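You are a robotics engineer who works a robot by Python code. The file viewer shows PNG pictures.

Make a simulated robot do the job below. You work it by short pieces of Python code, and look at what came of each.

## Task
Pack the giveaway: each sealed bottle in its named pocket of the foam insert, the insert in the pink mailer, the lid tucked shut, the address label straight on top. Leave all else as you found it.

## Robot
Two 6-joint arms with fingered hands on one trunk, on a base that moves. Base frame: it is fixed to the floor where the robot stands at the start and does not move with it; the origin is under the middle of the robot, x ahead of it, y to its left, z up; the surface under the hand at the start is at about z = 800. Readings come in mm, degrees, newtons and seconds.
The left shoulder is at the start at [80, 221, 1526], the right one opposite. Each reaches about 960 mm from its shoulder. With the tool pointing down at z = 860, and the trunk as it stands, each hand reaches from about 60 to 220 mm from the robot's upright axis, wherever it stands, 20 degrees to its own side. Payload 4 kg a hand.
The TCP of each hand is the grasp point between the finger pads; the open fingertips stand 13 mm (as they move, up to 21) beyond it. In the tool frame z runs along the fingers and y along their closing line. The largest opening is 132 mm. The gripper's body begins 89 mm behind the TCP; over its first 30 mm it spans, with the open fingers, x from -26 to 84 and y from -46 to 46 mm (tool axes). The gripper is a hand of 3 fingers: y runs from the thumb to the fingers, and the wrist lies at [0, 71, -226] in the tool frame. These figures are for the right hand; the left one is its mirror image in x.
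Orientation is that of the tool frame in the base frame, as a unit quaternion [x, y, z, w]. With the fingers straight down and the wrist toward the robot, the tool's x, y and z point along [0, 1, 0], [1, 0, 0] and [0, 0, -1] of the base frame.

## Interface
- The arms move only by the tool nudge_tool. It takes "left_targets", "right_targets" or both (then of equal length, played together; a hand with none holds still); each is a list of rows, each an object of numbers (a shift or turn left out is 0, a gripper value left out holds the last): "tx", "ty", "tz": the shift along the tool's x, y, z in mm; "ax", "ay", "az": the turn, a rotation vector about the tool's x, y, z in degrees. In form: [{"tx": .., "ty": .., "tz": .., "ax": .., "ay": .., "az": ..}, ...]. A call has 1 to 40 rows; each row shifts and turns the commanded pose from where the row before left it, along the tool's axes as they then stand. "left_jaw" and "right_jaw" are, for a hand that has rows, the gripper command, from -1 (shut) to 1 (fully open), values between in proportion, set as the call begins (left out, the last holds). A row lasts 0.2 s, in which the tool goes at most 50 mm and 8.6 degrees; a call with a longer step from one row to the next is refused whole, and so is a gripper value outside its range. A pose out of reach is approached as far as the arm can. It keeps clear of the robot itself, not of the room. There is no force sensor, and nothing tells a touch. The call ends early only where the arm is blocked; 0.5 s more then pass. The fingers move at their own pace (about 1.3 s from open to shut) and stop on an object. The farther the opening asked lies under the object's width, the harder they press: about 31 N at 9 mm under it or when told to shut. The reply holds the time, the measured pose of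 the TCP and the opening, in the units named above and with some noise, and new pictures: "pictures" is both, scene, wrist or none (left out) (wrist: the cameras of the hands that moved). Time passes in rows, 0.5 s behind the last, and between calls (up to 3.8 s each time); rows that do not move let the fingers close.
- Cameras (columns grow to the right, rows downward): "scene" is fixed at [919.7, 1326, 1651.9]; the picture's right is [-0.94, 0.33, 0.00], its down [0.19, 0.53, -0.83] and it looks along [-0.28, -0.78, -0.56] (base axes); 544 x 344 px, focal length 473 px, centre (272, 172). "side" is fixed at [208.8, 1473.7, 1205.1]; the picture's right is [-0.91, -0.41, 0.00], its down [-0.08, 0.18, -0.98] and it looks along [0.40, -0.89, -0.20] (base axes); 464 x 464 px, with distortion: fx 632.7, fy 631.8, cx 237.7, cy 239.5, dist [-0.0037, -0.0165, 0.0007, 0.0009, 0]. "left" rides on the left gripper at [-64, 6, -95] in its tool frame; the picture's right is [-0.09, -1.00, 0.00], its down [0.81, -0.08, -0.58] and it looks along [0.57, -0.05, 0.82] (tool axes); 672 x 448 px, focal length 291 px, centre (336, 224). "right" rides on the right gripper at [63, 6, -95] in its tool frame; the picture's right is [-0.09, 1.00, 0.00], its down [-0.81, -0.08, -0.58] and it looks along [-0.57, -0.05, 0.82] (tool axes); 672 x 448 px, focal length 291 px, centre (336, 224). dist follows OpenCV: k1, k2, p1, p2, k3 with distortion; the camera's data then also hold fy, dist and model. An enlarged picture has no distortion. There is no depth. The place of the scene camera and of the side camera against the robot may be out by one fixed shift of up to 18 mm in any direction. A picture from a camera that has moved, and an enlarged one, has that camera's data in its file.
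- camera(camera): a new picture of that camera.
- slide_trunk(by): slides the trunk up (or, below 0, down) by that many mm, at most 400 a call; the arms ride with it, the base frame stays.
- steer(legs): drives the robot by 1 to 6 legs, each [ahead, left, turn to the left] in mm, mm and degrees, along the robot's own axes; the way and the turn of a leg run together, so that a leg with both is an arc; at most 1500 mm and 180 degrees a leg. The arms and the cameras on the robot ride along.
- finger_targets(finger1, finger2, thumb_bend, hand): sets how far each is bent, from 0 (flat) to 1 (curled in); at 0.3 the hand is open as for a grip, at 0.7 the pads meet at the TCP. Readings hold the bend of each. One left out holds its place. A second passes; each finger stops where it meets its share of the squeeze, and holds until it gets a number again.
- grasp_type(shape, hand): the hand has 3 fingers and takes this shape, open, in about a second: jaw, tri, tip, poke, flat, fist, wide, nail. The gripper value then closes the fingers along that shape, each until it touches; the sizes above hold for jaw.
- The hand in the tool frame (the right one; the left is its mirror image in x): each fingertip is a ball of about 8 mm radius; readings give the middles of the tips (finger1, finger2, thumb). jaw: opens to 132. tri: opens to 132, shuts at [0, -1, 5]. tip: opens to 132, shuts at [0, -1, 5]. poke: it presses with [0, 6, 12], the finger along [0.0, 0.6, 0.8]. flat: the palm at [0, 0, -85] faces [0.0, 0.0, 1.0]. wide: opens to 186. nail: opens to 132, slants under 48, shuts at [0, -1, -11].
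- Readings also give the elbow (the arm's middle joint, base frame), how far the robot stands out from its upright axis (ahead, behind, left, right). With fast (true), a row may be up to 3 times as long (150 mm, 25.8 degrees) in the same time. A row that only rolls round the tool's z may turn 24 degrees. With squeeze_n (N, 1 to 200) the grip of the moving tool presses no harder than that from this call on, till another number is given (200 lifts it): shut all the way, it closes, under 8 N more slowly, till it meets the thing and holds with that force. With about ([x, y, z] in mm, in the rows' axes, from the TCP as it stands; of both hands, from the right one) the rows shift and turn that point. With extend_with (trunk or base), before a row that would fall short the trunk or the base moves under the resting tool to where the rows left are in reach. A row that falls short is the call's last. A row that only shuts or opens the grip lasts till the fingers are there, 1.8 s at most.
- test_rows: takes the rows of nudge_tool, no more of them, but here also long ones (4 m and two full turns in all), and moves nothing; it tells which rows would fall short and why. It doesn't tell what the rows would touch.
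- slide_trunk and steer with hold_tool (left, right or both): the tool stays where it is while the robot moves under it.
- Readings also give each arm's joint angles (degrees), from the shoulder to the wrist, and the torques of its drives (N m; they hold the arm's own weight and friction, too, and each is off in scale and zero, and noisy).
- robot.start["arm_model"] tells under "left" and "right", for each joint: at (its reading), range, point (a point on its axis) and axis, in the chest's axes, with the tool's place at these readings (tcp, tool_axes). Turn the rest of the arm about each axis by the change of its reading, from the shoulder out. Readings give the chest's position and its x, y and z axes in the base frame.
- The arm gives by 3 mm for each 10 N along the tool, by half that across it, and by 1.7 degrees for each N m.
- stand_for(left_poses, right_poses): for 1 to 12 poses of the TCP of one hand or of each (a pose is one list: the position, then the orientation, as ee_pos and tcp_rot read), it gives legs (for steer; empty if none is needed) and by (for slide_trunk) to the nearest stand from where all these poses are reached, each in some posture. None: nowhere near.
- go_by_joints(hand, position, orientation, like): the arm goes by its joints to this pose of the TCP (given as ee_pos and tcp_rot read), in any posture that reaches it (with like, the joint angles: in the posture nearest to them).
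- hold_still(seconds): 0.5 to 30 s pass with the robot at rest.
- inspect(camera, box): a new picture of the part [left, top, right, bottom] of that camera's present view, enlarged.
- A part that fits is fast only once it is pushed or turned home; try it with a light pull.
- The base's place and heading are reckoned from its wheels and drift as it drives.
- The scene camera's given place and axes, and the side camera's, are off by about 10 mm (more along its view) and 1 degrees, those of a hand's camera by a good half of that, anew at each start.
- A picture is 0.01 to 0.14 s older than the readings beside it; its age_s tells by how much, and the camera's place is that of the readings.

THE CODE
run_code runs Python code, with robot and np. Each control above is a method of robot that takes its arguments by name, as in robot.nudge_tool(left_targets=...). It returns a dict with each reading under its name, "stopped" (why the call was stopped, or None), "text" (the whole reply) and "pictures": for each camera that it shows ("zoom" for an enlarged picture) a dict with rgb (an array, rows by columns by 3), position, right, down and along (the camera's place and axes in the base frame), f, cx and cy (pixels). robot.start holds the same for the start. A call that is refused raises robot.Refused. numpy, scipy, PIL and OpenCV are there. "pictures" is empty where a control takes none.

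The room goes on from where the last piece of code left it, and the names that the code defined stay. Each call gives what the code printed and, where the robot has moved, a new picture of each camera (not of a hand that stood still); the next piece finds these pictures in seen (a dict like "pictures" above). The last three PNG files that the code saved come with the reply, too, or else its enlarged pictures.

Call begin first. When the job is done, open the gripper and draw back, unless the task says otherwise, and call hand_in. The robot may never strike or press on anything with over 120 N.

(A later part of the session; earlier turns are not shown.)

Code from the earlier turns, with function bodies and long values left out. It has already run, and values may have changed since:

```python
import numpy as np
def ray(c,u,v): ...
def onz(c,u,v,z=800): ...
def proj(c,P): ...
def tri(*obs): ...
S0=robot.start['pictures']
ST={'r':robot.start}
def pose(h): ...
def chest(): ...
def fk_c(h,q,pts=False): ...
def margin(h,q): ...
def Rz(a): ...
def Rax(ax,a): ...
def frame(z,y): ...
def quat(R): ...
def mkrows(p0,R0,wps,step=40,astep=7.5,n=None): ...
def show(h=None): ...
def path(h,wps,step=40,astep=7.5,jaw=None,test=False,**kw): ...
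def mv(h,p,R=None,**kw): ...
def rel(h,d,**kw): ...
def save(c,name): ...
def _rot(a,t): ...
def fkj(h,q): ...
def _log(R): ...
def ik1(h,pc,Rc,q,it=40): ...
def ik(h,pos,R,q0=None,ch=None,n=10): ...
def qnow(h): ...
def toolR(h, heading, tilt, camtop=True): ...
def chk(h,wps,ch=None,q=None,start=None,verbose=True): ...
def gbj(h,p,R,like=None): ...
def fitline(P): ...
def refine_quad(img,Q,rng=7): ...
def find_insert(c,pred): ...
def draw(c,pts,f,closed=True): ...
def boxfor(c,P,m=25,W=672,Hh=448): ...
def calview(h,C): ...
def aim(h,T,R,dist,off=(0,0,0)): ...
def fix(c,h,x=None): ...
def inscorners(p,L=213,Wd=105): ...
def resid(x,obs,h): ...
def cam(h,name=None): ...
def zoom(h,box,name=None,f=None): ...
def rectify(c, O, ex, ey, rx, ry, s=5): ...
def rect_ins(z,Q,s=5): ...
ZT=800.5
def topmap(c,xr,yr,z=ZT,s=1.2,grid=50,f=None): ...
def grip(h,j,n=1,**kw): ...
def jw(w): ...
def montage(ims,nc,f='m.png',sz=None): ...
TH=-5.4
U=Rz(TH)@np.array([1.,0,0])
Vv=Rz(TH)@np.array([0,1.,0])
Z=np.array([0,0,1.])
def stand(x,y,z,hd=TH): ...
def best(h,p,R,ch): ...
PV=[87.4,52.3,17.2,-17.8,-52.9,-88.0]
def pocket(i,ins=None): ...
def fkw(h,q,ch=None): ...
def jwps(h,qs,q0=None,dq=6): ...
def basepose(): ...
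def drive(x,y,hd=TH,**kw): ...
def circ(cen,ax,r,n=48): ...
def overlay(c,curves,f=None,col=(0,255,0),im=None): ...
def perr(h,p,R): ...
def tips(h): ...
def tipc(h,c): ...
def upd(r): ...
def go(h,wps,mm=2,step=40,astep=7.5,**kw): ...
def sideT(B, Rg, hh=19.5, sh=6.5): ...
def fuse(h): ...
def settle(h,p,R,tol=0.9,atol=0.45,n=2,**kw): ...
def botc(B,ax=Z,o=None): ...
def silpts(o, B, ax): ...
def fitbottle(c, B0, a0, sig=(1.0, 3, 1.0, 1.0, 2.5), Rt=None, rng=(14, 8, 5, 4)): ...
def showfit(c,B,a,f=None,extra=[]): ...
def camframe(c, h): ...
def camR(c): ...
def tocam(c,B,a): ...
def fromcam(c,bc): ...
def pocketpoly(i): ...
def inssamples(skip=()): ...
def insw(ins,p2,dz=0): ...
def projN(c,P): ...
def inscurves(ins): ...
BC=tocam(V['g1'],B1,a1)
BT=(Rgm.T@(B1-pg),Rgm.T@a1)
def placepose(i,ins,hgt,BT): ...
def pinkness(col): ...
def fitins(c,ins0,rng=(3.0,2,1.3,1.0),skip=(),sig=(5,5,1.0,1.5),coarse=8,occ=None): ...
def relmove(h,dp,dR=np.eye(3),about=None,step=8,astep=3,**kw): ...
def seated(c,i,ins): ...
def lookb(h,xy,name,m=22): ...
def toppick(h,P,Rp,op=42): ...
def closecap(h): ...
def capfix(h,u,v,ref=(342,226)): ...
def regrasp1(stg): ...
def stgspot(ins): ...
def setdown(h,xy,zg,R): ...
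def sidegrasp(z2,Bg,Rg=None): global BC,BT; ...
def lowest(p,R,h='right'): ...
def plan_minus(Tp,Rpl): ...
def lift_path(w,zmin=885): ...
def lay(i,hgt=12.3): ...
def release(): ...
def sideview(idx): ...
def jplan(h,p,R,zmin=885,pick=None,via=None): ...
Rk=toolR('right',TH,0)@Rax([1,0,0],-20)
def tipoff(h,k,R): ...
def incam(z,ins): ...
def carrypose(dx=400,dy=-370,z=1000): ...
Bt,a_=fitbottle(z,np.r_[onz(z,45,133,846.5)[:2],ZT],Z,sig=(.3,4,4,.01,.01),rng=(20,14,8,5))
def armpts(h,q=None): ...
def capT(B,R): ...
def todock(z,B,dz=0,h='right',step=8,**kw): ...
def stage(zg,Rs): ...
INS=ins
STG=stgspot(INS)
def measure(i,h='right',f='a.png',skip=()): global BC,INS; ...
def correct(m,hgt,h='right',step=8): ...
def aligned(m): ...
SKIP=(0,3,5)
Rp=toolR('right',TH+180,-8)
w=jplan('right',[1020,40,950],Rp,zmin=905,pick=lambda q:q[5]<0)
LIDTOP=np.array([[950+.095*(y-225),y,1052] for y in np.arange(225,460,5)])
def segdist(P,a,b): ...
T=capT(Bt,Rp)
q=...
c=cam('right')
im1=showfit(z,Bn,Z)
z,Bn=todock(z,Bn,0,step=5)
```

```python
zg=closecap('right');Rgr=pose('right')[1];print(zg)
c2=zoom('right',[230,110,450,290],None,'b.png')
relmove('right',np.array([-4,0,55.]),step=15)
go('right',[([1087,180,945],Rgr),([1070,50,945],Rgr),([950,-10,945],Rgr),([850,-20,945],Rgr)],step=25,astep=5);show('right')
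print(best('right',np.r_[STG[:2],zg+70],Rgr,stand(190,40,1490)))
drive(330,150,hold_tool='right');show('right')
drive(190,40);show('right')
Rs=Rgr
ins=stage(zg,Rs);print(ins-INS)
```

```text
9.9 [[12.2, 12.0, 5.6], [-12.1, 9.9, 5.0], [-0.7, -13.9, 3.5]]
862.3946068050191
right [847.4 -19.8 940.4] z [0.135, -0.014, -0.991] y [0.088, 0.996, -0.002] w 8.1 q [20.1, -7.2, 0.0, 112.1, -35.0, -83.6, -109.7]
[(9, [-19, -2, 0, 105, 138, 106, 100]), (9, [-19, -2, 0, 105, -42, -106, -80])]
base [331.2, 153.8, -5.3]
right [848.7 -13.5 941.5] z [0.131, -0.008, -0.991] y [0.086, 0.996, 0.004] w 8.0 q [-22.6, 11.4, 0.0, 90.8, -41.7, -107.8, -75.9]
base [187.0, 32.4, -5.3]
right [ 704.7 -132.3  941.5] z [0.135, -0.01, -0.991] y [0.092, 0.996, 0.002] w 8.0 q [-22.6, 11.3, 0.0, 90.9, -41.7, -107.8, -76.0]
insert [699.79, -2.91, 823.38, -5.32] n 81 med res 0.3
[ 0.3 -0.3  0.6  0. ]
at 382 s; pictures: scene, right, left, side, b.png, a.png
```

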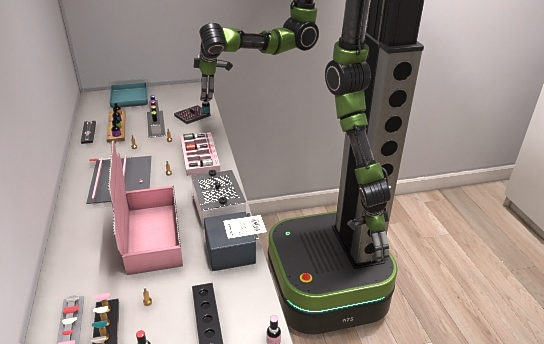

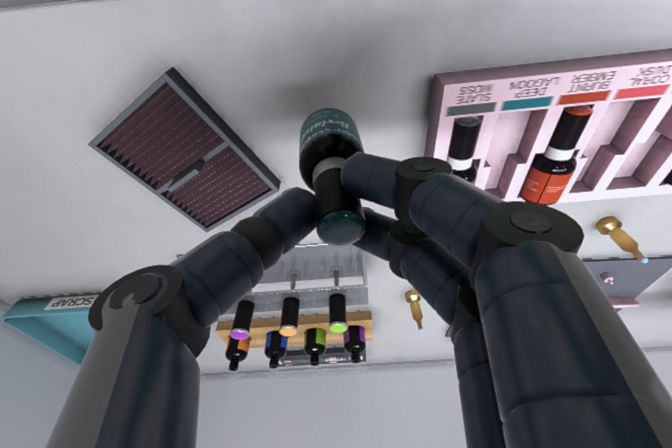

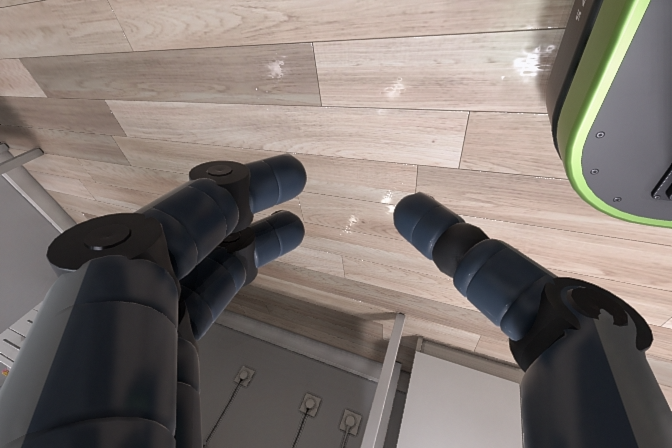

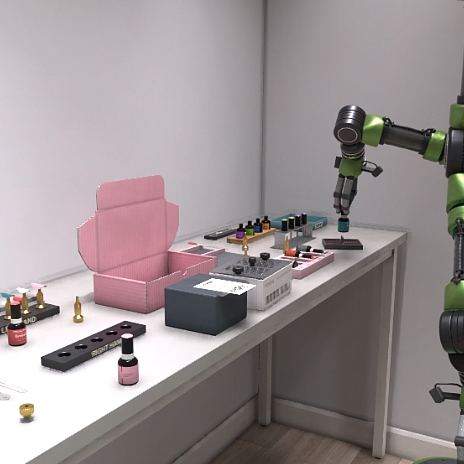

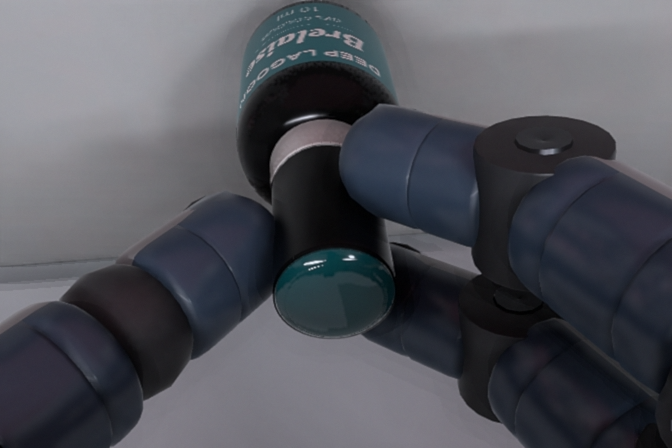

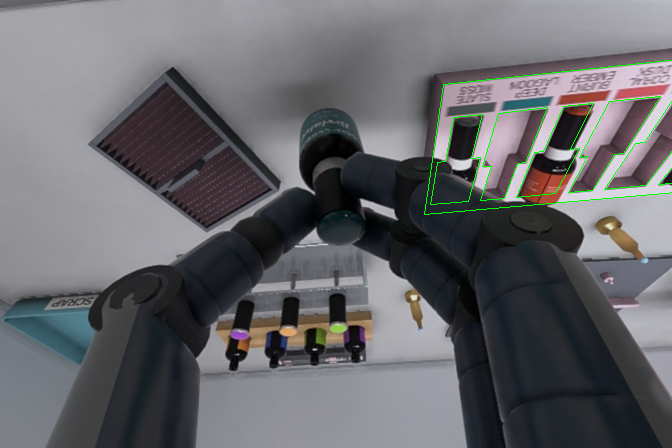

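```python
INS=ins;INS[2]=823.7;STG=stgspot(INS)
setdown('right',STG,zg,Rs)
z1=lookb('right',STG,'s1z')
B0=STG+[0,0,ZT]+2.6*Rs[:,1]+5*Rs[:,2]*[1,1,0]
Rg=toolR('right',TH,75);T=sideT(B0,Rg,hh=22)
relmove('right',np.array([10,0,12.]),step=15)
w=jplan('right',T-15*U+[0,0,115],toolR('right',TH,55),zmin=897,pick=lambda q:q[5]<0)
go('right',w,astep=8,jaw=jw(60))
go('right',[(T-25*U+[0,0,70],toolR('right',TH,68)),(T-25*U+[0,0,45],Rg)],step=25)
z2=lookb('right',B0,'s2z',30)
Bg,ag=fitbottle(z2,B0,Z,sig=(1.5,4,4,.01,.01),rng=(30,20,14,8,5,4));print(Bg)
montage([showfit(z1,Bg,ag),showfit(z2,Bg,ag)],2)
```

```text
settled 0.7 0.59
right [ 631.1 -173.4  862.8] z [0.131, -0.017, -0.991] y [0.083, 0.997, -0.007] w 8.1 q [-20.1, -1.5, 0.0, 93.1, -40.6, -98.2, -71.4]
plan 20 [  4.  -30.5   0.  113.4  61.9 -51.   37. ] 0.3 9.6 x range 610.0 659.0 y -170.0 -110.0
fit [ 2.  -1.3 -2.9  0.   0. ]
[ 628.6 -173.   802.5]
at 400 s; pictures: scene, right, side, m.png
```

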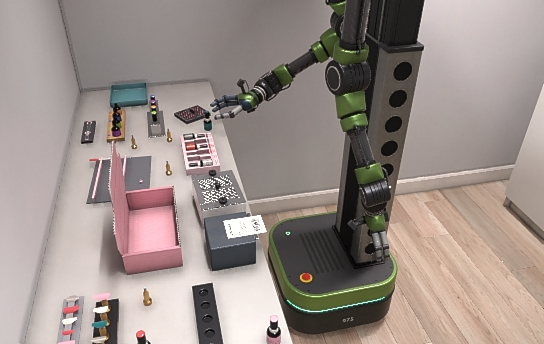

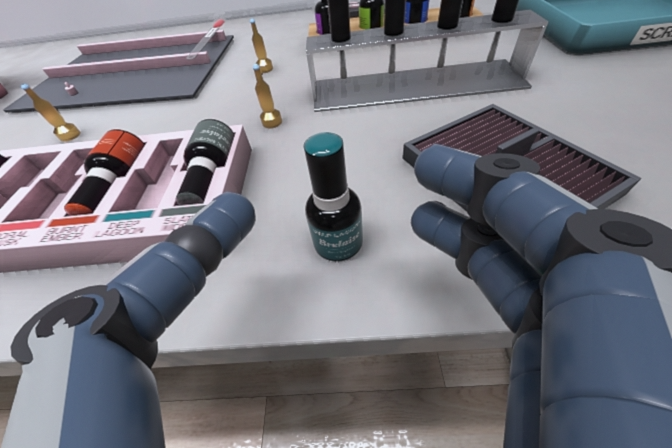

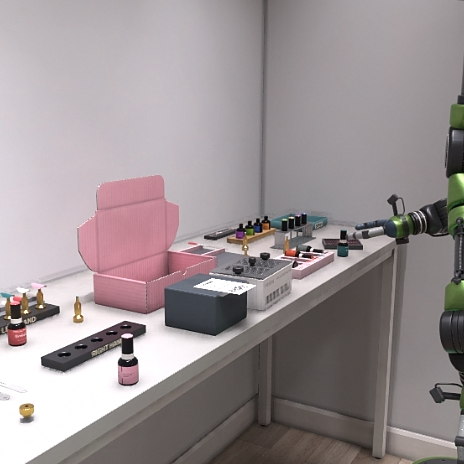

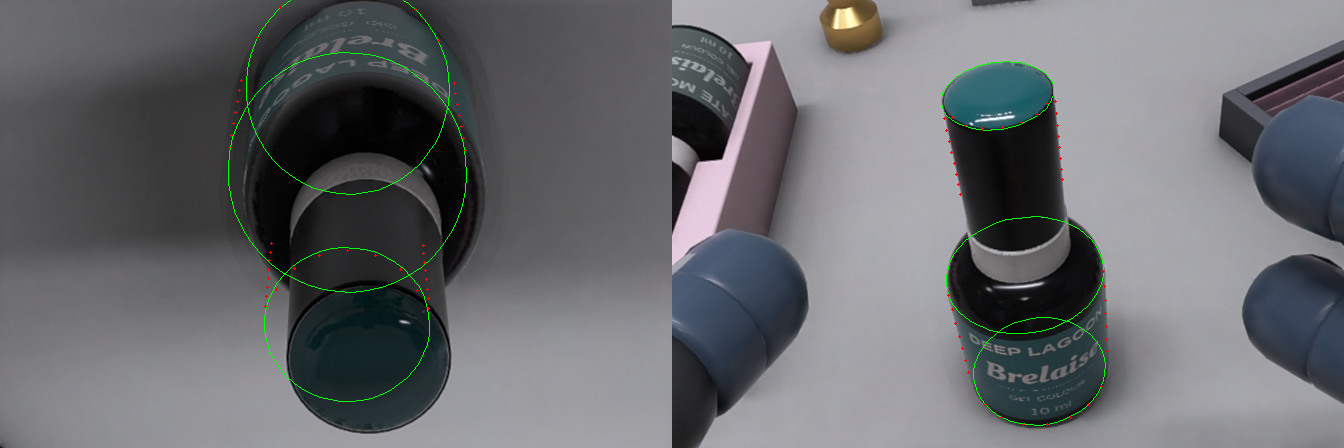

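```python
def sidegrasp2(z2,Bg,al=80,hh=22.6,sh=8.0,hd=TH):
    global BC,BT
    h='right';Rg=toolR(h,hd,al)
    def want(B,R): return B+[0,0,hh]-R@np.array([0,1.6,sh])
    go(h,[(want(np.r_[Bg[:2],ZT+.5],Rg)+[0,0,12],Rg)],step=12,jaw=jw(50));upd(robot.hold_still(seconds=0.5));fuse(h)
    z=zoom(h,[170,50,500,290]);Bn,an=fitbottle(z,Bg,Z,sig=(1.5,3,3,.01,.01),rng=(20,14,8,5,4))
    p,R=camframe(z,h);d=want(Bn,R)-p;print('shift',d);assert np.linalg.norm(d-[0,0,-12])<6
    relmove(h,d,step=4);upd(robot.hold_still(seconds=0.5));fuse(h);show(h)
    g0=zoom(h,[170,25,500,290]);Bn,an=fitbottle(g0,Bn,Z,sig=(1.5,3,3,.01,.01),rng=(14,8,5,4));p,R=camframe(g0,h);d=want(Bn,R)-p;print('rest',d)
    if np.linalg.norm(d)>1.5:
        relmove(h,d,step=4);upd(robot.hold_still(seconds=0.5));fuse(h)
        g0=zoom(h,[170,25,500,290]);Bn,an=fitbottle(g0,Bn,Z,sig=(1.5,3,3,.01,.01),rng=(14,8,5,4));p,R=camframe(g0,h);print('rest',want(Bn,R)-p)
    r=grip(h,-1,n=2,squeeze_n=10);r=upd(robot.hold_still(seconds=0.5));print(r[h+'_grip_width'],r[h+'_fingertips']);fuse(h)
    g1=zoom(h,[170,25,500,290]);B1,a1=fitbottle(g1,Bn,Z,sig=(.7,3,1,1,2.5),rng=(20,14,8,5,4))
    BC=tocam(g1,B1,a1);pg,Rgm=camframe(g1,h);BT=(Rgm.T@(B1-pg),Rgm.T@a1);print(BT[0],np.round(BT[1],3).tolist())
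    assert 21<r[h+'_grip_width']<31
    relmove(h,np.array([0,0,20.]),step=5);g2=zoom(h,[170,25,500,290])
    montage([showfit(g1,B1,a1),showfit(g2,*fromcam(g2,BC))],2)
sidegrasp2(z2,Bg)
```

```text
fit [-0.2  0.7  1.1  0.   0. ]
shift [ -1.6  -1.1 -12.7]
right [ 621.8 -169.9  827.5] z [0.98, -0.095, -0.173] y [-0.096, -0.995, 0.003] w 49.9 q [4.6, -18.4, 0.0, 66.8, 117.7, -52.0, -41.6]
fit [-0.7  0.2 -0.4  0.  -0. ]
rest [ 0.  -0.4 -1.4]
22.9 [[11.6, 18.0, 4.7], [-12.0, 19.2, 5.4], [-1.2, -20.5, 4.1]]
fit [-0.6  1.2  0.2  1.5 -0. ]
[-24.2   0.7  11.9] [0.989, 0.001, -0.147]
at 406 s; pictures: scene, right, side, m.png
```

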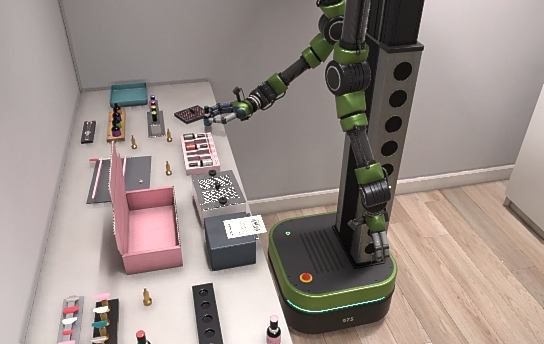

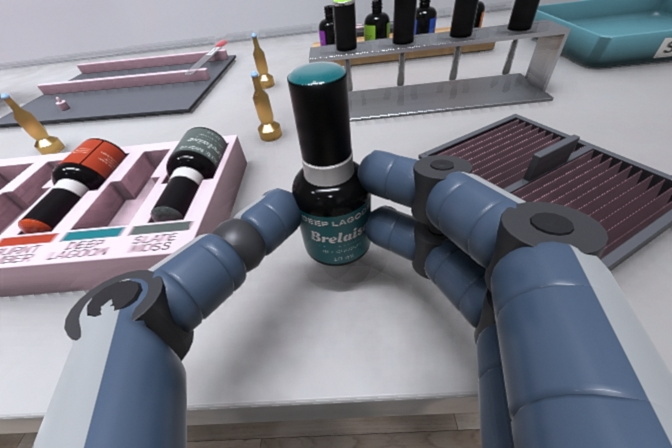

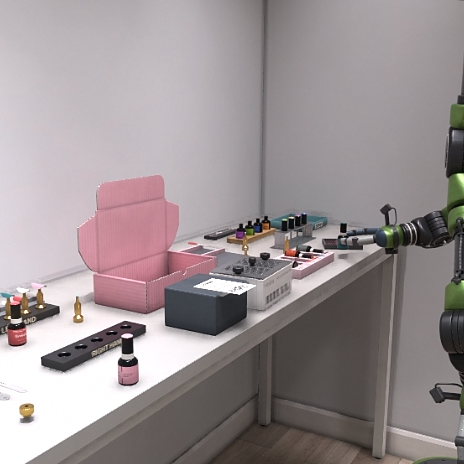

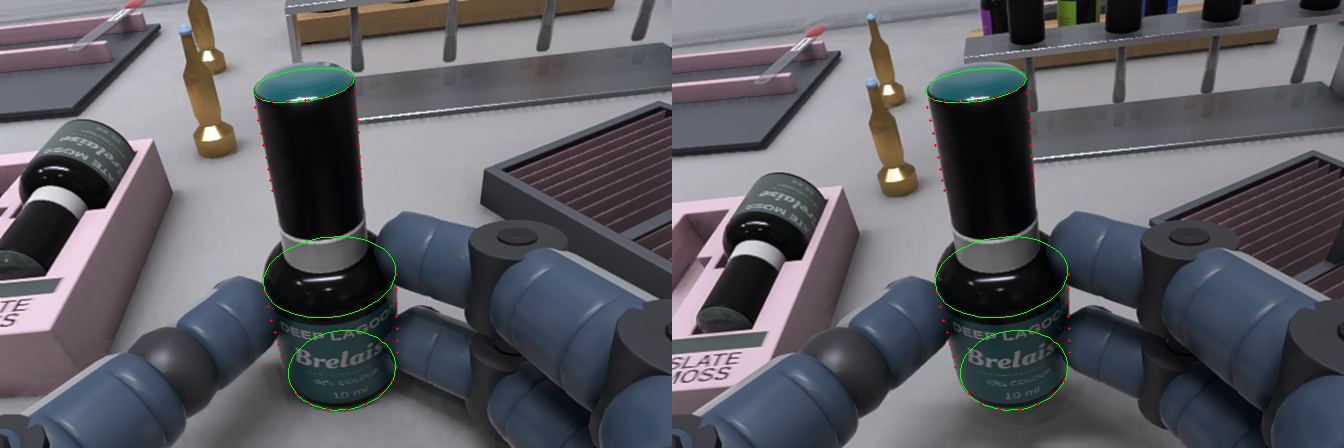

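```python
def botdist(P,i,ins):
    p,d=pocket(i,ins);b=p-d*36+[0,0,-1];hh=(P-b)@d;rho=np.linalg.norm(P-b-hh*d)
    hs=np.linspace(0,72,145);rs=np.where(hs<32,14.5,np.where(hs<39.5,6.5+np.sqrt(np.clip(64-(hs-32)**2,0,None)),np.where(hs<46,8.9,8.4)))
    return np.hypot(hs-hh,rs-rho).min()
def minheight(i,op=3.0):
    for hg in np.arange(9,30,.5):
        T,R=placepose(i,INS,hg,BT);ok=True
        for k,t in enumerate(ST['r']['right_fingertips']):
            t=np.array(t)+[0,1.3+(op if k<2 else -op),0];P=T+R@t
            if P[2]-INS[2]<10.3 or any(botdist(P,j,INS)<9.8 for j in SKIP):ok=False
        if ok:return hg
hg=minheight(4);print(hg)
Tp,Rpl=placepose(4,INS,hg,BT)
wps=[(pose('right')[0]+[0,0,60],pose('right')[1]),([670,-120,920],toolR('right',TH,35)),(Tp+[0,0,55],Rpl)]
go('right',wps,step=25,astep=6)
m=lay(4,hg)
```

```text
18.5
insert [700.88, -1.35, 823.85, -5.43] n 128 med res 0.11
insert [700.84, -1.44, 823.98, -5.47] n 114 med res 0.11
fit [ 0.   0.3  0.   0.  -0.3]
>> long,lat,height [-0.6 -0.6 73.3] yaw -0.17 pitch 0.24
insert [700.99, -1.14, 823.56, -5.66] n 99 med res 0.11
insert [700.89, -1.04, 823.46, -5.67] n 93 med res 0.1
fit [ 0.   0.1  0.   0.  -0.5]
>> long,lat,height [ 2.   0.8 29.7] yaw -0.25 pitch 0.26
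insert [699.82, -1.78, 822.76, -5.63] n 71 med res 0.11
insert [699.76, -1.68, 822.67, -5.57] n 82 med res 0.1
fit [ 0.   0.2  0.   0.  -0.3]
>> long,lat,height [-0.7 -0.3 23.2] yaw 0.45 pitch -0.37
insert [699.67, -1.68, 821.87, -5.39] n 85 med res 0.12
insert [699.58, -1.69, 821.91, -5.41] n 83 med res 0.09
fit [ 0.   0.1  0.   0.  -0.3]
>> long,lat,height [-1.  -0.4 17.9] yaw -0.14 pitch 0.26
[[698.1 -72.8 841.6]
 [675.  -71.7 845.7]
 [689.4 -33.1 845.3]] True
at 416 s; pictures: scene, right, side, a.png
```

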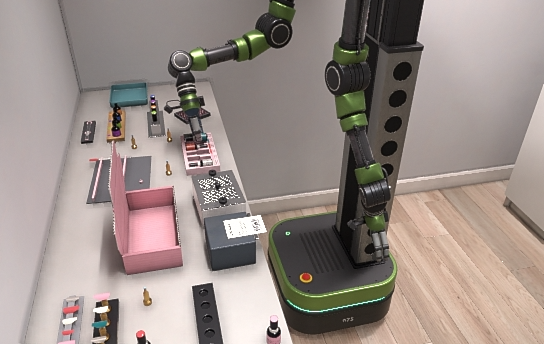

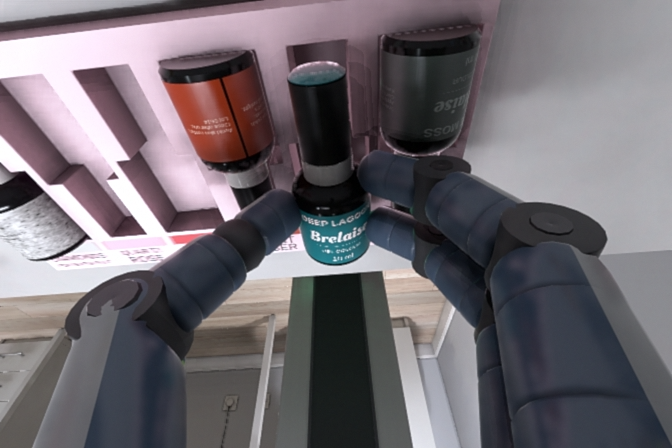

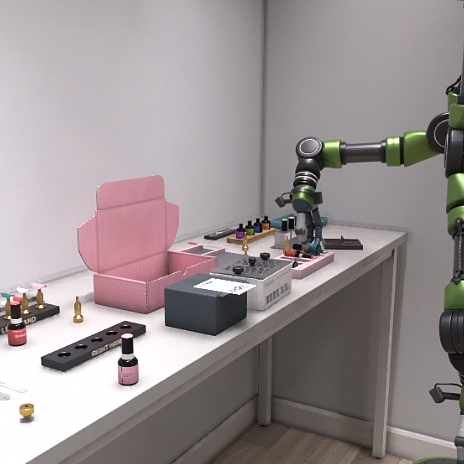

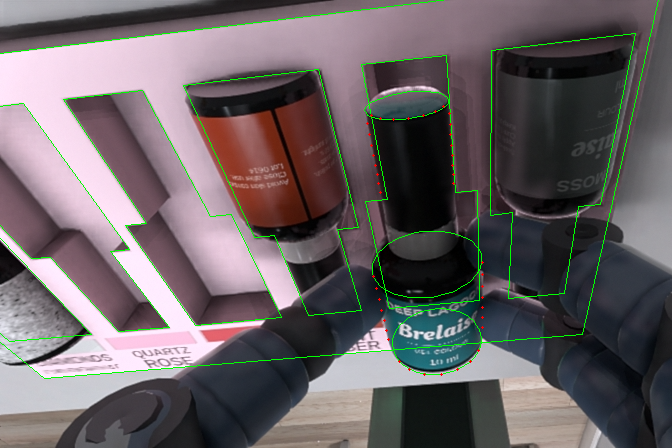

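```python
def release(w=30):
    grip('right',jw(w),n=3);c1=zoom('right',[170,0,530,290])
    relmove('right',np.array([0,0,12.]),step=5);grip('right',jw(45),n=1)
    relmove('right',np.array([0,0,40.]),step=10);c2=zoom('right',[170,0,530,290])
    montage([c1,c2],2)
release(30);SKIP=(0,3,4,5)
go('right',[([690,-80,915],toolR('right',15,35)),([680,-115,900],toolR('right',37,65))],jaw=1);sideview([4])
```

```text
insert [700.0, -3.66, 824.6, -5.41] n 132 med res 0.1
at 424 s; pictures: scene, right, side, m.png, a.png
```

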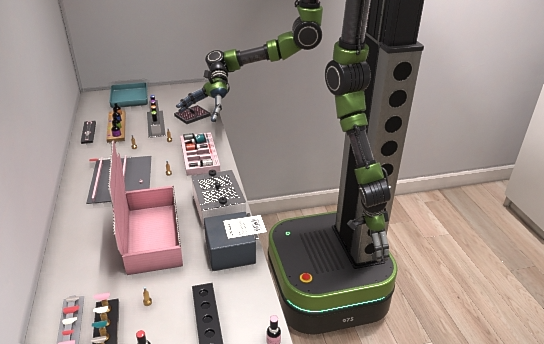

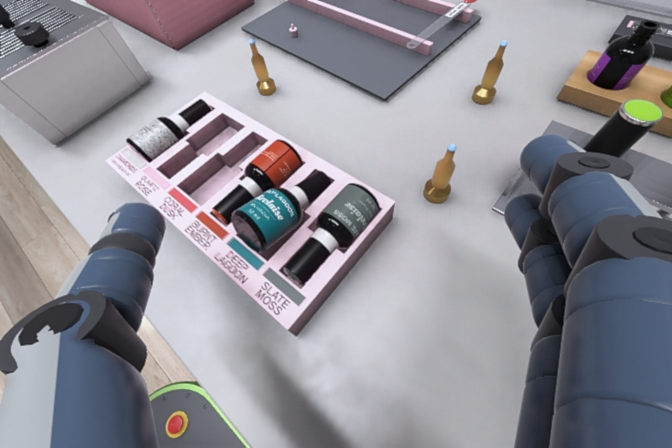

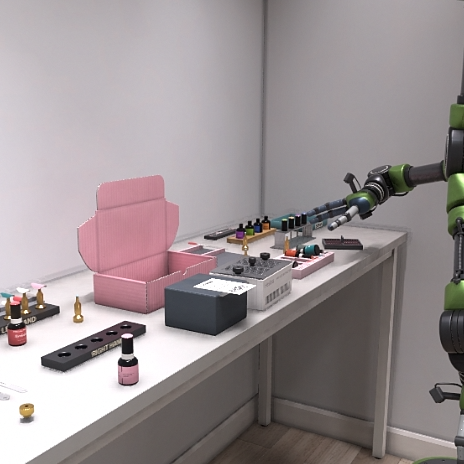

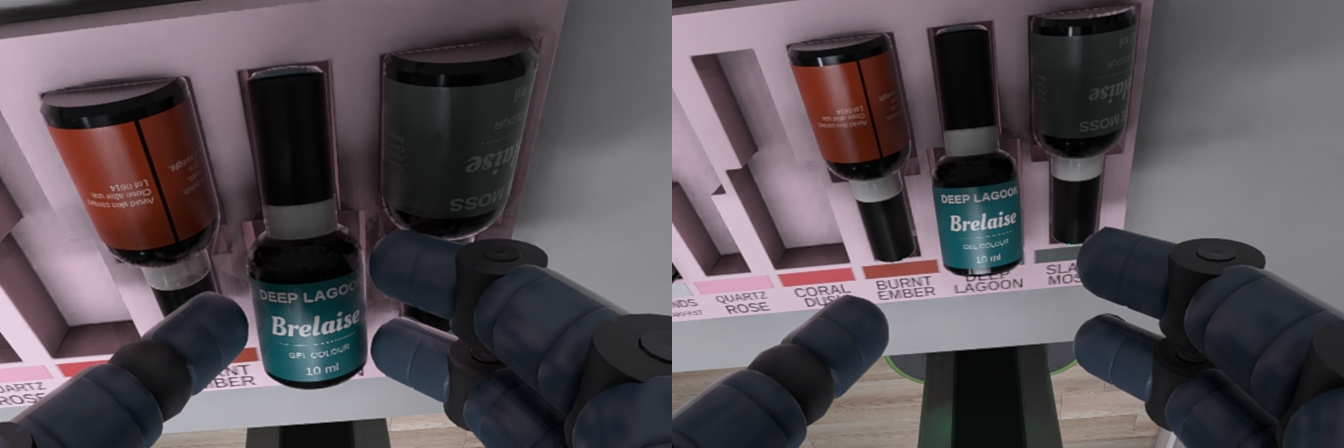

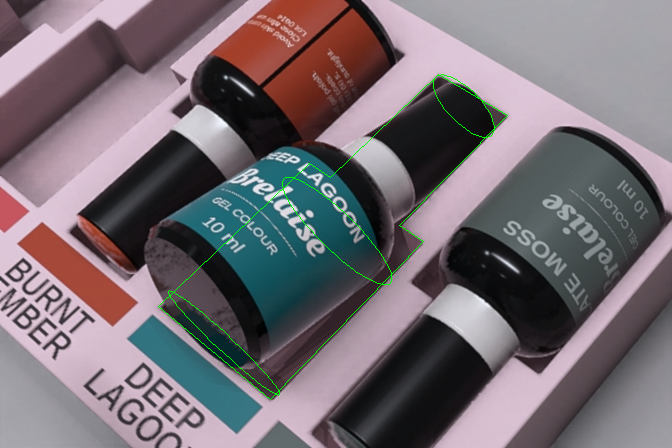

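```python
c=cam('right');ins=fitins(c,INS,skip=SKIP);p,d=pocket(4,ins);zs=zoom('right',boxfor(c,[p-d*45,p+d*45,p+[0,0,20]],20));OBS=[(zs,ins)]
p4,d4=pocket(4);ims=[]
for R,tg,ds in [(toolR('right',TH,35),p4-d4*35,160),(toolR('right',TH,35),p4+d4*37,160)]:
    T=aim('right',tg,R,ds+15);print(T,lowest(T,R))
    go('right',[(T+[0,0,10],R),(T,R)],step=25);upd(robot.hold_still(seconds=0.5));c=cam('right');ins=fitins(c,INS,skip=SKIP);p,d=pocket(4,ins)
    z=zoom('right',boxfor(c,[p-d*44,p+d*44],3));OBS.append((z,ins));ims.append(overlay(z,inscurves(ins)[5:6]))
montage(ims,2,'a.png')
u,v=proj(S0['side'],p4);zoom('side',[u-30,v-35,u+30,v+25],None,'b.png')
```

```text
insert [700.01, -3.71, 824.67, -5.43] n 158 med res 0.1
[667.6 -54.6 882.7] [655.5 -18.3 856. ]
insert [700.09, -1.45, 822.86, -5.49] n 116 med res 0.1
[739.3 -61.4 882.7] [727.1 -25.  856. ]
insert [700.39, -1.74, 823.97, -5.31] n 132 med res 0.1
at 429 s; pictures: scene, right, side, a.png, b.png
```

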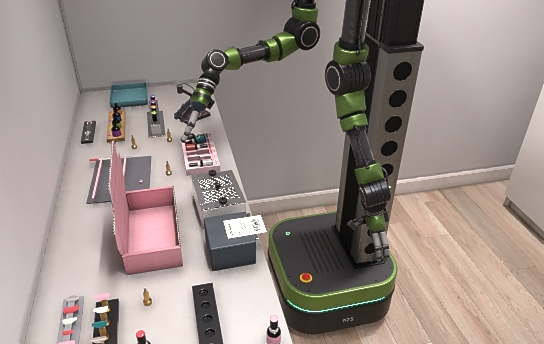

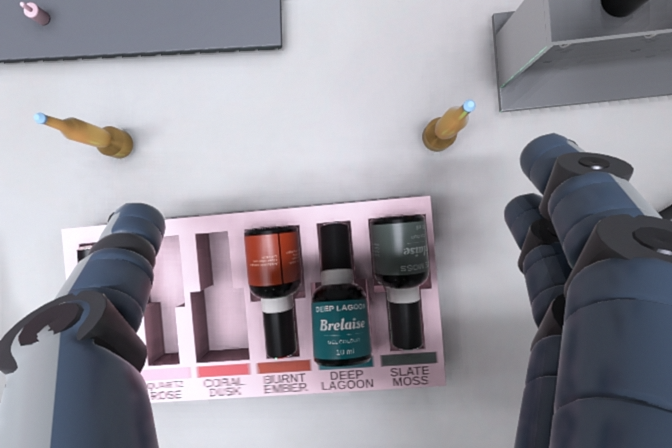

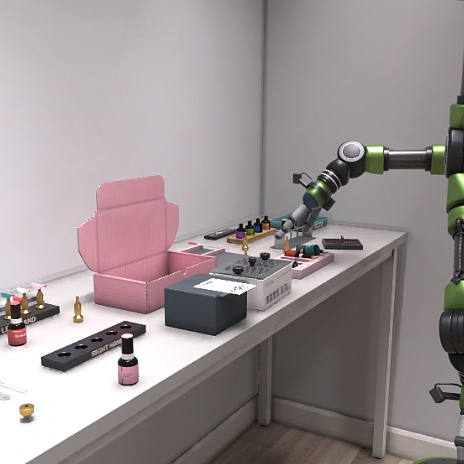

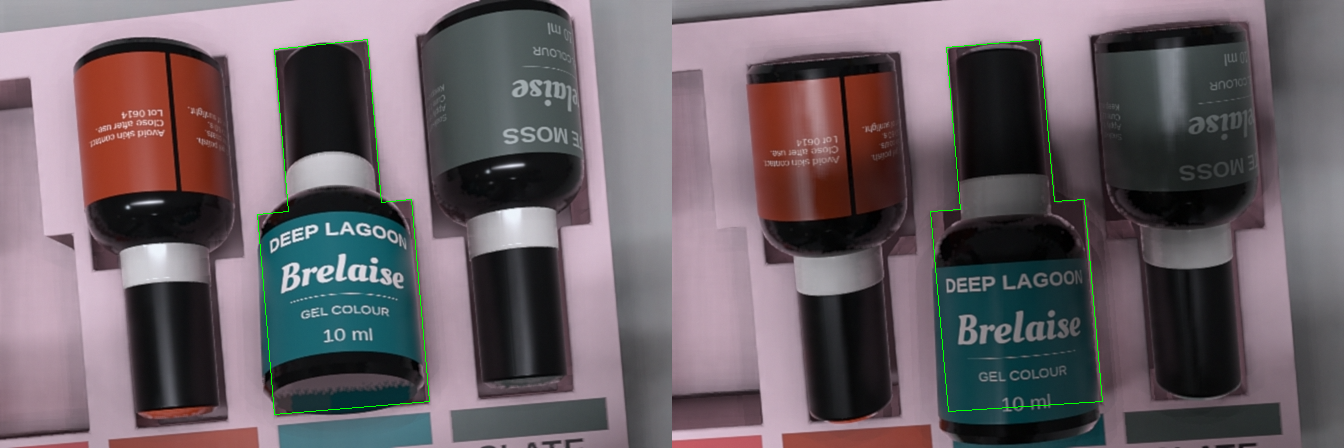

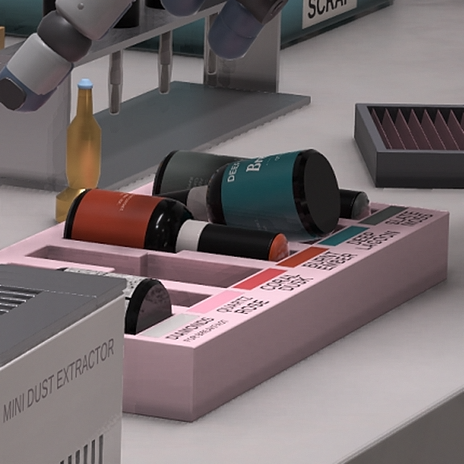

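```python
relmove('right',np.array([0,0,25.]),step=15);r=grip('right',jw(80))
tgt=p4-d4*(37+12)+[0,0,15]+Vv*1.3
T=tgt-tipoff('right',2,Rk)
go('right',[(T+[0,0,55],Rk),(T+[0,0,15],Rk)],step=20);upd(robot.hold_still(seconds=0.5));fuse('right')
c=cam('right');INS=fitins(c,INS,skip=SKIP);p4,d4=pocket(4);tgt=p4-d4*(37+11)+[0,0,15]+Vv*1.3
p_,R_=camframe(c,'right');relmove('right',tgt-(p_+R_@np.array(ST['r']['right_fingertips'][2])),step=4);fuse('right');print(tips('right')[2],tgt)
ims=[zoom('side',[u-30,v-35,u+30,v+25])]
for s_ in (4.5,1.5):
    relmove('right',d4*s_,step=1.5);fuse('right');print(tips('right')[2])
    ims.append(zoom('side',[u-30,v-35,u+30,v+25]))
montage(ims,3,'b.png')
```

```text
insert [700.49, -1.6, 823.33, -5.35] n 32 med res 0.09
[651.6 -48.9 840.2] [653.7 -49.  838.3]
[657.1 -51.4 842.1]
[659.  -51.4 841.6]
at 437 s; pictures: scene, right, side, b.png
```

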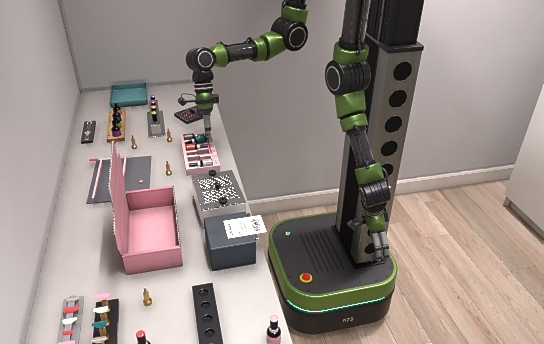

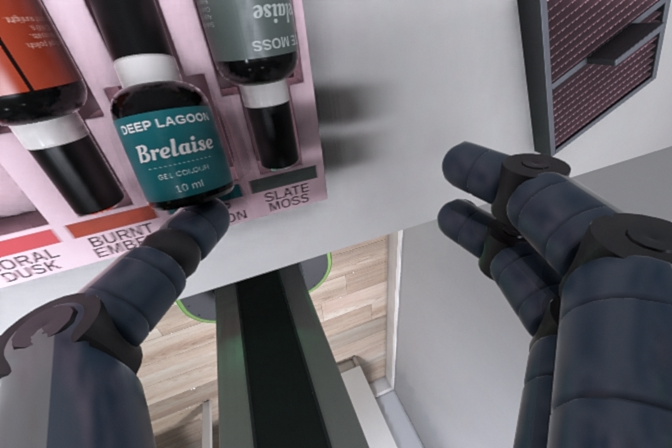

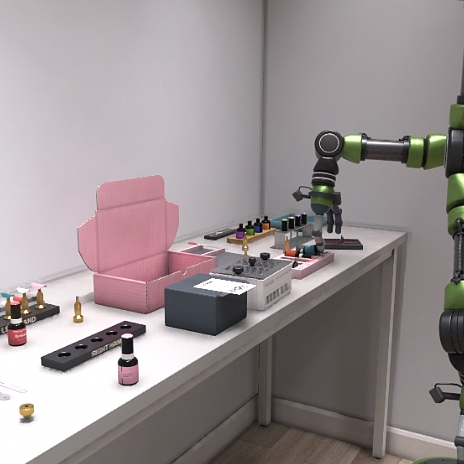

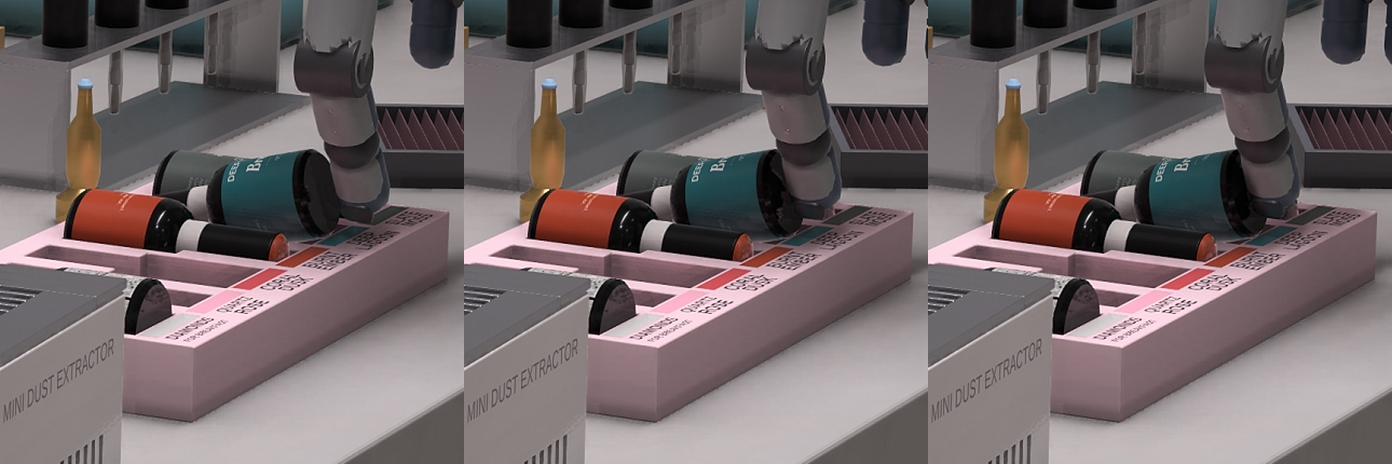

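```python
ims=[]
for s_ in (1.0,1.2,1.2):
    relmove('right',d4*s_+[0,0,-1.0]+Vv*.7,step=1.5);fuse('right');print(tips('right')[2])
    ims.append(zoom('side',[u-30,v-35,u+30,v+25]))
montage(ims,3,'b.png')
```

```text
[659.3 -51.4 841.1]
[661.7 -50.3 841.3]
[661.9 -49.  839. ]
at 439 s; pictures: scene, right, side, b.png
```

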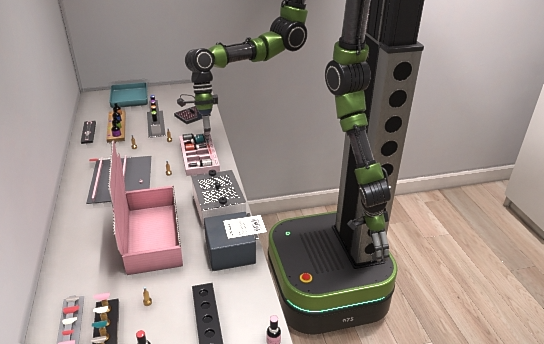

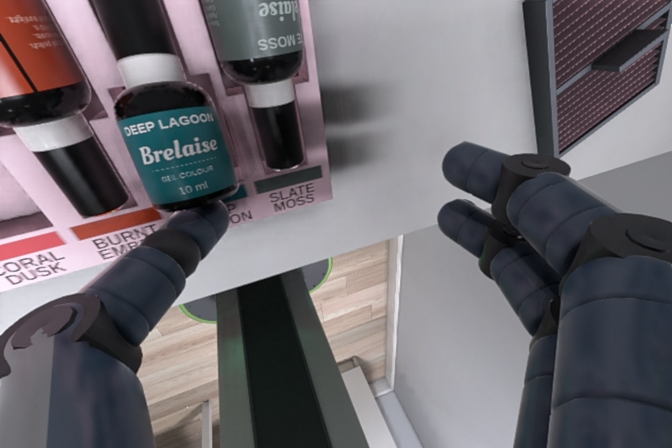

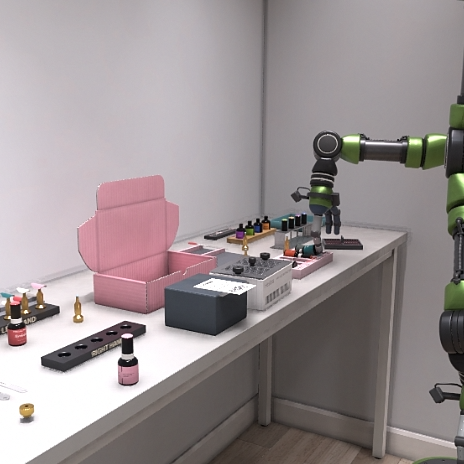

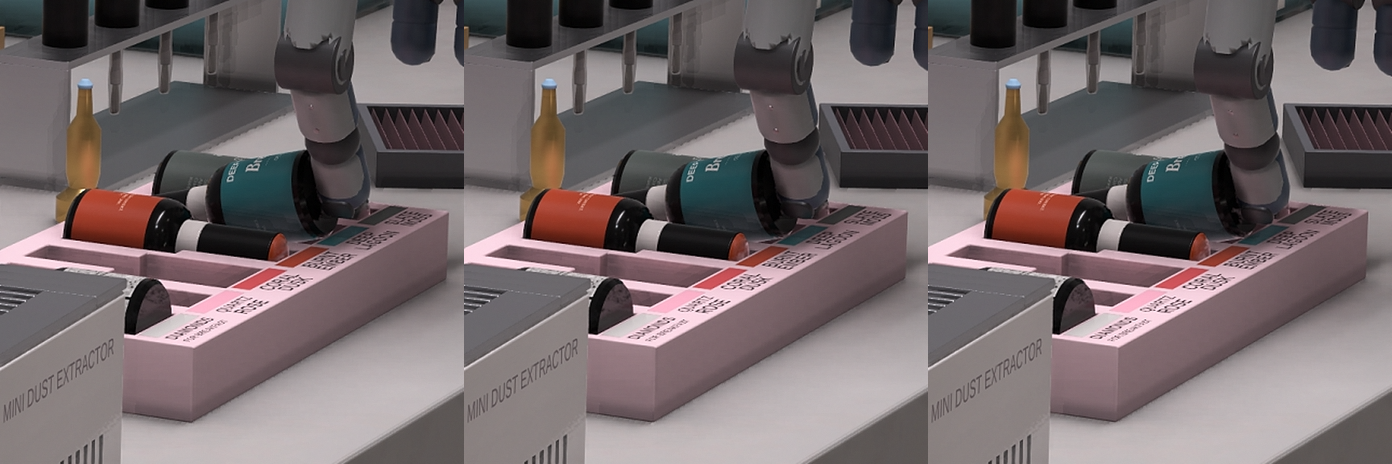

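```python
relmove('right',-d4*5,step=3);relmove('right',np.array([0,0,45.]),step=12,jaw=1)
OBS=[];ims=[]
for R,tg,ds in [(toolR('right',TH,35),p4-d4*45,160),(toolR('right',TH,35),p4+d4*37,160)]:
    T=aim('right',tg,R,ds+20)
    go('right',[(T+[0,0,10],R),(T,R)],step=25);upd(robot.hold_still(seconds=0.5));c=cam('right');ins=fitins(c,INS,skip=SKIP,sig=(5,5,1,3));INS=ins;p,d=pocket(4,ins)
    z=zoom('right',boxfor(c,[p-d*46,p+d*44],3));OBS.append((z,ins));ims.append(overlay(z,inscurves(ins)[5:6]))
montage(ims,2,'a.png')
```

```text
insert [703.09, -1.23, 823.93, -4.82] n 157 med res 0.1
insert [702.55, -2.61, 824.31, -4.83] n 131 med res 0.1
at 445 s; pictures: scene, right, side, a.png
```

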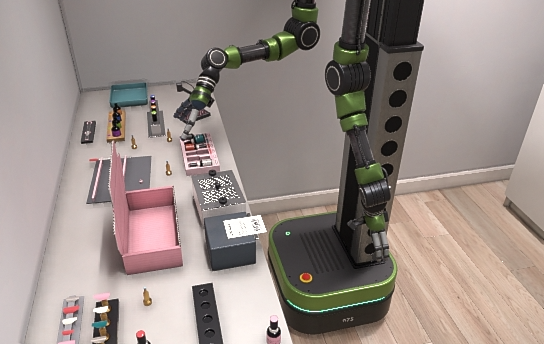

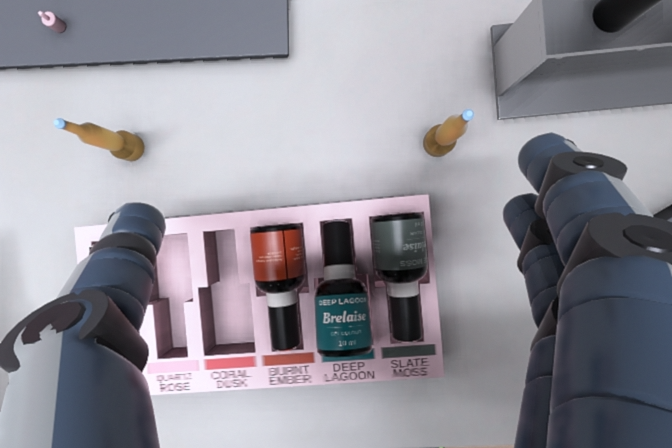

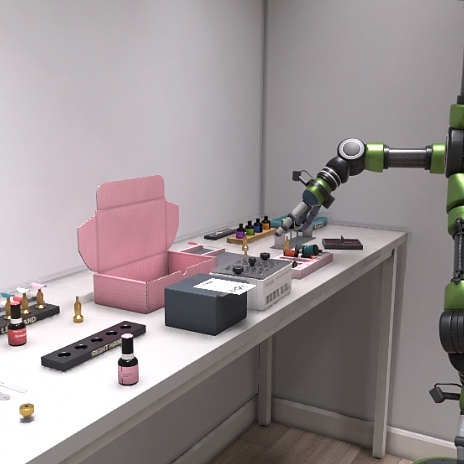

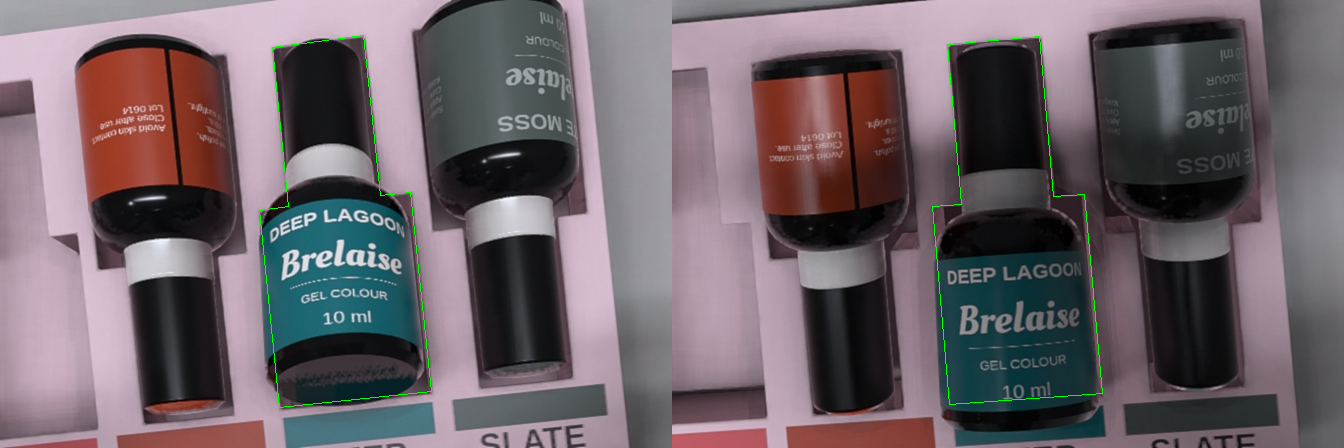

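```python
ca,cb_=incam(*OBS[0]),incam(*OBS[1]);PT={}
for n,a,b in [('band/cap',(325,143),(332,170)),('label top',(336,198),(342,254)),('label bottom',(345,334),(354,408)),('m',(356,319),(362,391)),('G',(316,297),(311,364))]:
    PT[n],e=tri((ca,*a),(cb_,*b));print(n,PT[n],e)
d_=PT['label top']-PT['label bottom'];print(np.degrees(np.arctan2(d_[2],d_[0])),np.linalg.norm(d_))
p4,d4=pocket(4);th=np.radians(-15)
a_=d4*np.cos(th)+Z*np.sin(th);up=-d4*np.sin(th)+Z*np.cos(th)
Bw=p4-d4*37+up*14.3
for z,ins in OBS:
    p,d=pocket(4,ins);ims.append(overlay(z,botc(Bw-p4+p,a_)))
montage(ims[2:],2,'a.png')
SK=(0,3,5)
for hz in (14,15,16):
  for hc in (15,16.5,18):
    R=toolR('right',INS[3],0);cen=Bw+a_*hc;cen[2]=INS[2]+hz
    print(hz,hc,[round(min(botdist(cen+R@np.array(t),j,INS) for j in SK),1) for t in ([12,25,0],[-12,25,0],[0,-25,0])],[round(INS[2]+hz-(Bw+a_*(hc+x))[2],1) for x in (12,-12,0)])
```

```text
band/cap [ 17.7 -53.1  11.1] [0.2 0.2]
label top [  3.9 -54.4  21. ] [0.1 0.1]
label bottom [-21.5 -54.1  26.7] [0.1 0.1]
m [-19.  -55.9  25.9] [0.1 0.1]
G [-14.1 -48.3  24.6] [1.1 1.1]
-12.763056005453889 26.016682764873927
14 15 [np.float64(7.8), np.float64(9.7), np.float64(9.7)] [np.float64(7.2), np.float64(1.0), np.float64(4.1)]
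14 16.5 [np.float64(6.9), np.float64(9.7), np.float64(9.7)] [np.float64(7.6), np.float64(1.4), np.float64(4.5)]
14 18 [np.float64(6.0), np.float64(9.7), np.float64(9.7)] [np.float64(8.0), np.float64(1.7), np.float64(4.8)]
15 15 [np.float64(8.5), np.float64(10.5), np.float64(10.5)] [np.float64(8.2), np.float64(2.0), np.float64(5.1)]
15 16.5 [np.float64(7.6), np.float64(10.5), np.float64(10.5)] [np.float64(8.6), np.float64(2.4), np.float64(5.5)]
15 18 [np.float64(6.7), np.float64(10.5), np.float64(10.5)] [np.float64(9.0), np.float64(2.7), np.float64(5.8)]
16 15 [np.float64(9.1), np.float64(11.4), np.float64(11.4)] [np.float64(9.2), np.float64(3.0), np.float64(6.1)]
16 16.5 [np.float64(8.2), np.float64(11.4), np.float64(11.4)] [np.float64(9.6), np.float64(3.4), np.float64(6.5)]
16 18 [np.float64(7.5), np.float64(11.4), np.float64(11.4)] [np.float64(10.0), np.float64(3.7), np.float64(6.8)]
at 445 s; pictures: a.png
```

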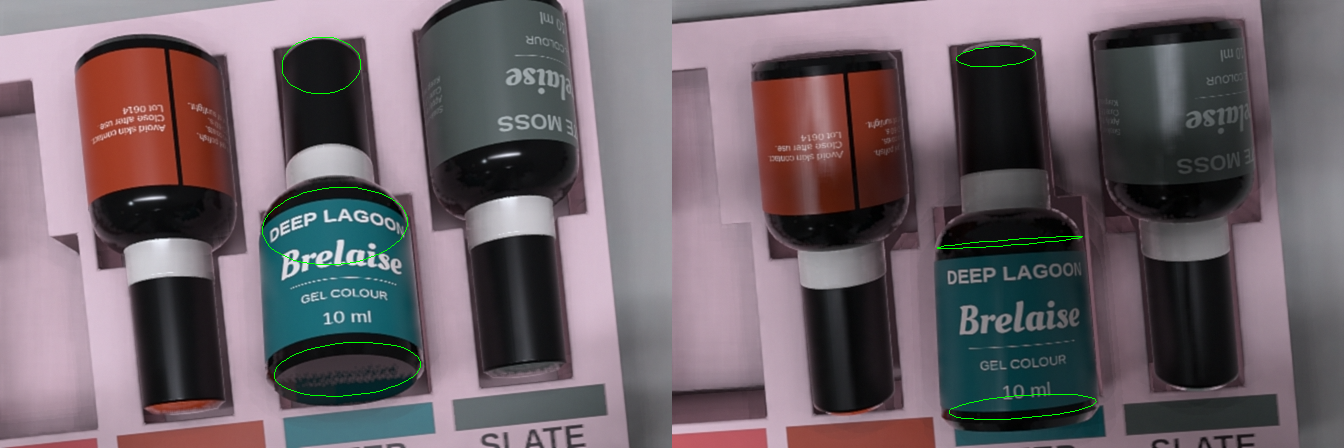

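```python
Rv=toolR('right',INS[3],-6)
cen=insw(INS,[-12,PV[4]])[0]+[0,0,9.8+19.5]   # tip centres when they rest on the body
T=cen-Rv@np.array([0,1.3,5.0])
go('right',[(T+[0,0,45],toolR('right',INS[3],10)),(T+[0,0,20],Rv)],step=20,jaw=jw(10));upd(robot.hold_still(seconds=0.8));fuse('right')
c=cam('right');INS=fitins(c,INS,skip=SKIP,coarse=3);cen=insw(INS,[-12,PV[4]])[0]+[0,0,9.8+19.5]
p_,R_=camframe(c,'right');relmove('right',cen-R_@np.array([0,1.3,5.0])+[0,0,4]-p_,step=4);fuse('right');print(tips('right')-INS[:3],ST['r']['right_grip_width'])
ims=[zoom('side',[u-30,v-35,u+30,v+25])]
for dz in (-5,-3):
    relmove('right',np.array([0,0,float(dz)]),step=2);fuse('right');print(tips('right')[:,2]-INS[2],ST['r']['right_joint torques'])
    ims.append(zoom('side',[u-30,v-35,u+30,v+25]))
montage(ims,3,'b.png')
```

```text
insert [703.8, -2.34, 823.48, -4.92] n 97 med res 0.12
[[ -6.2 -61.4  31.8]
 [-30.2 -60.3  33.3]
 [-14.9 -34.3  34.7]] 10.4
[27.9 29.7 30.6] [-0.27, 11.83, -0.02, 8.06, 0.82, 0.46, 0.23]
[27.  29.9 29.7] [-1.98, 12.03, -0.93, 5.63, 0.87, 0.44, 0.15]
at 451 s; pictures: scene, right, side, b.png
```

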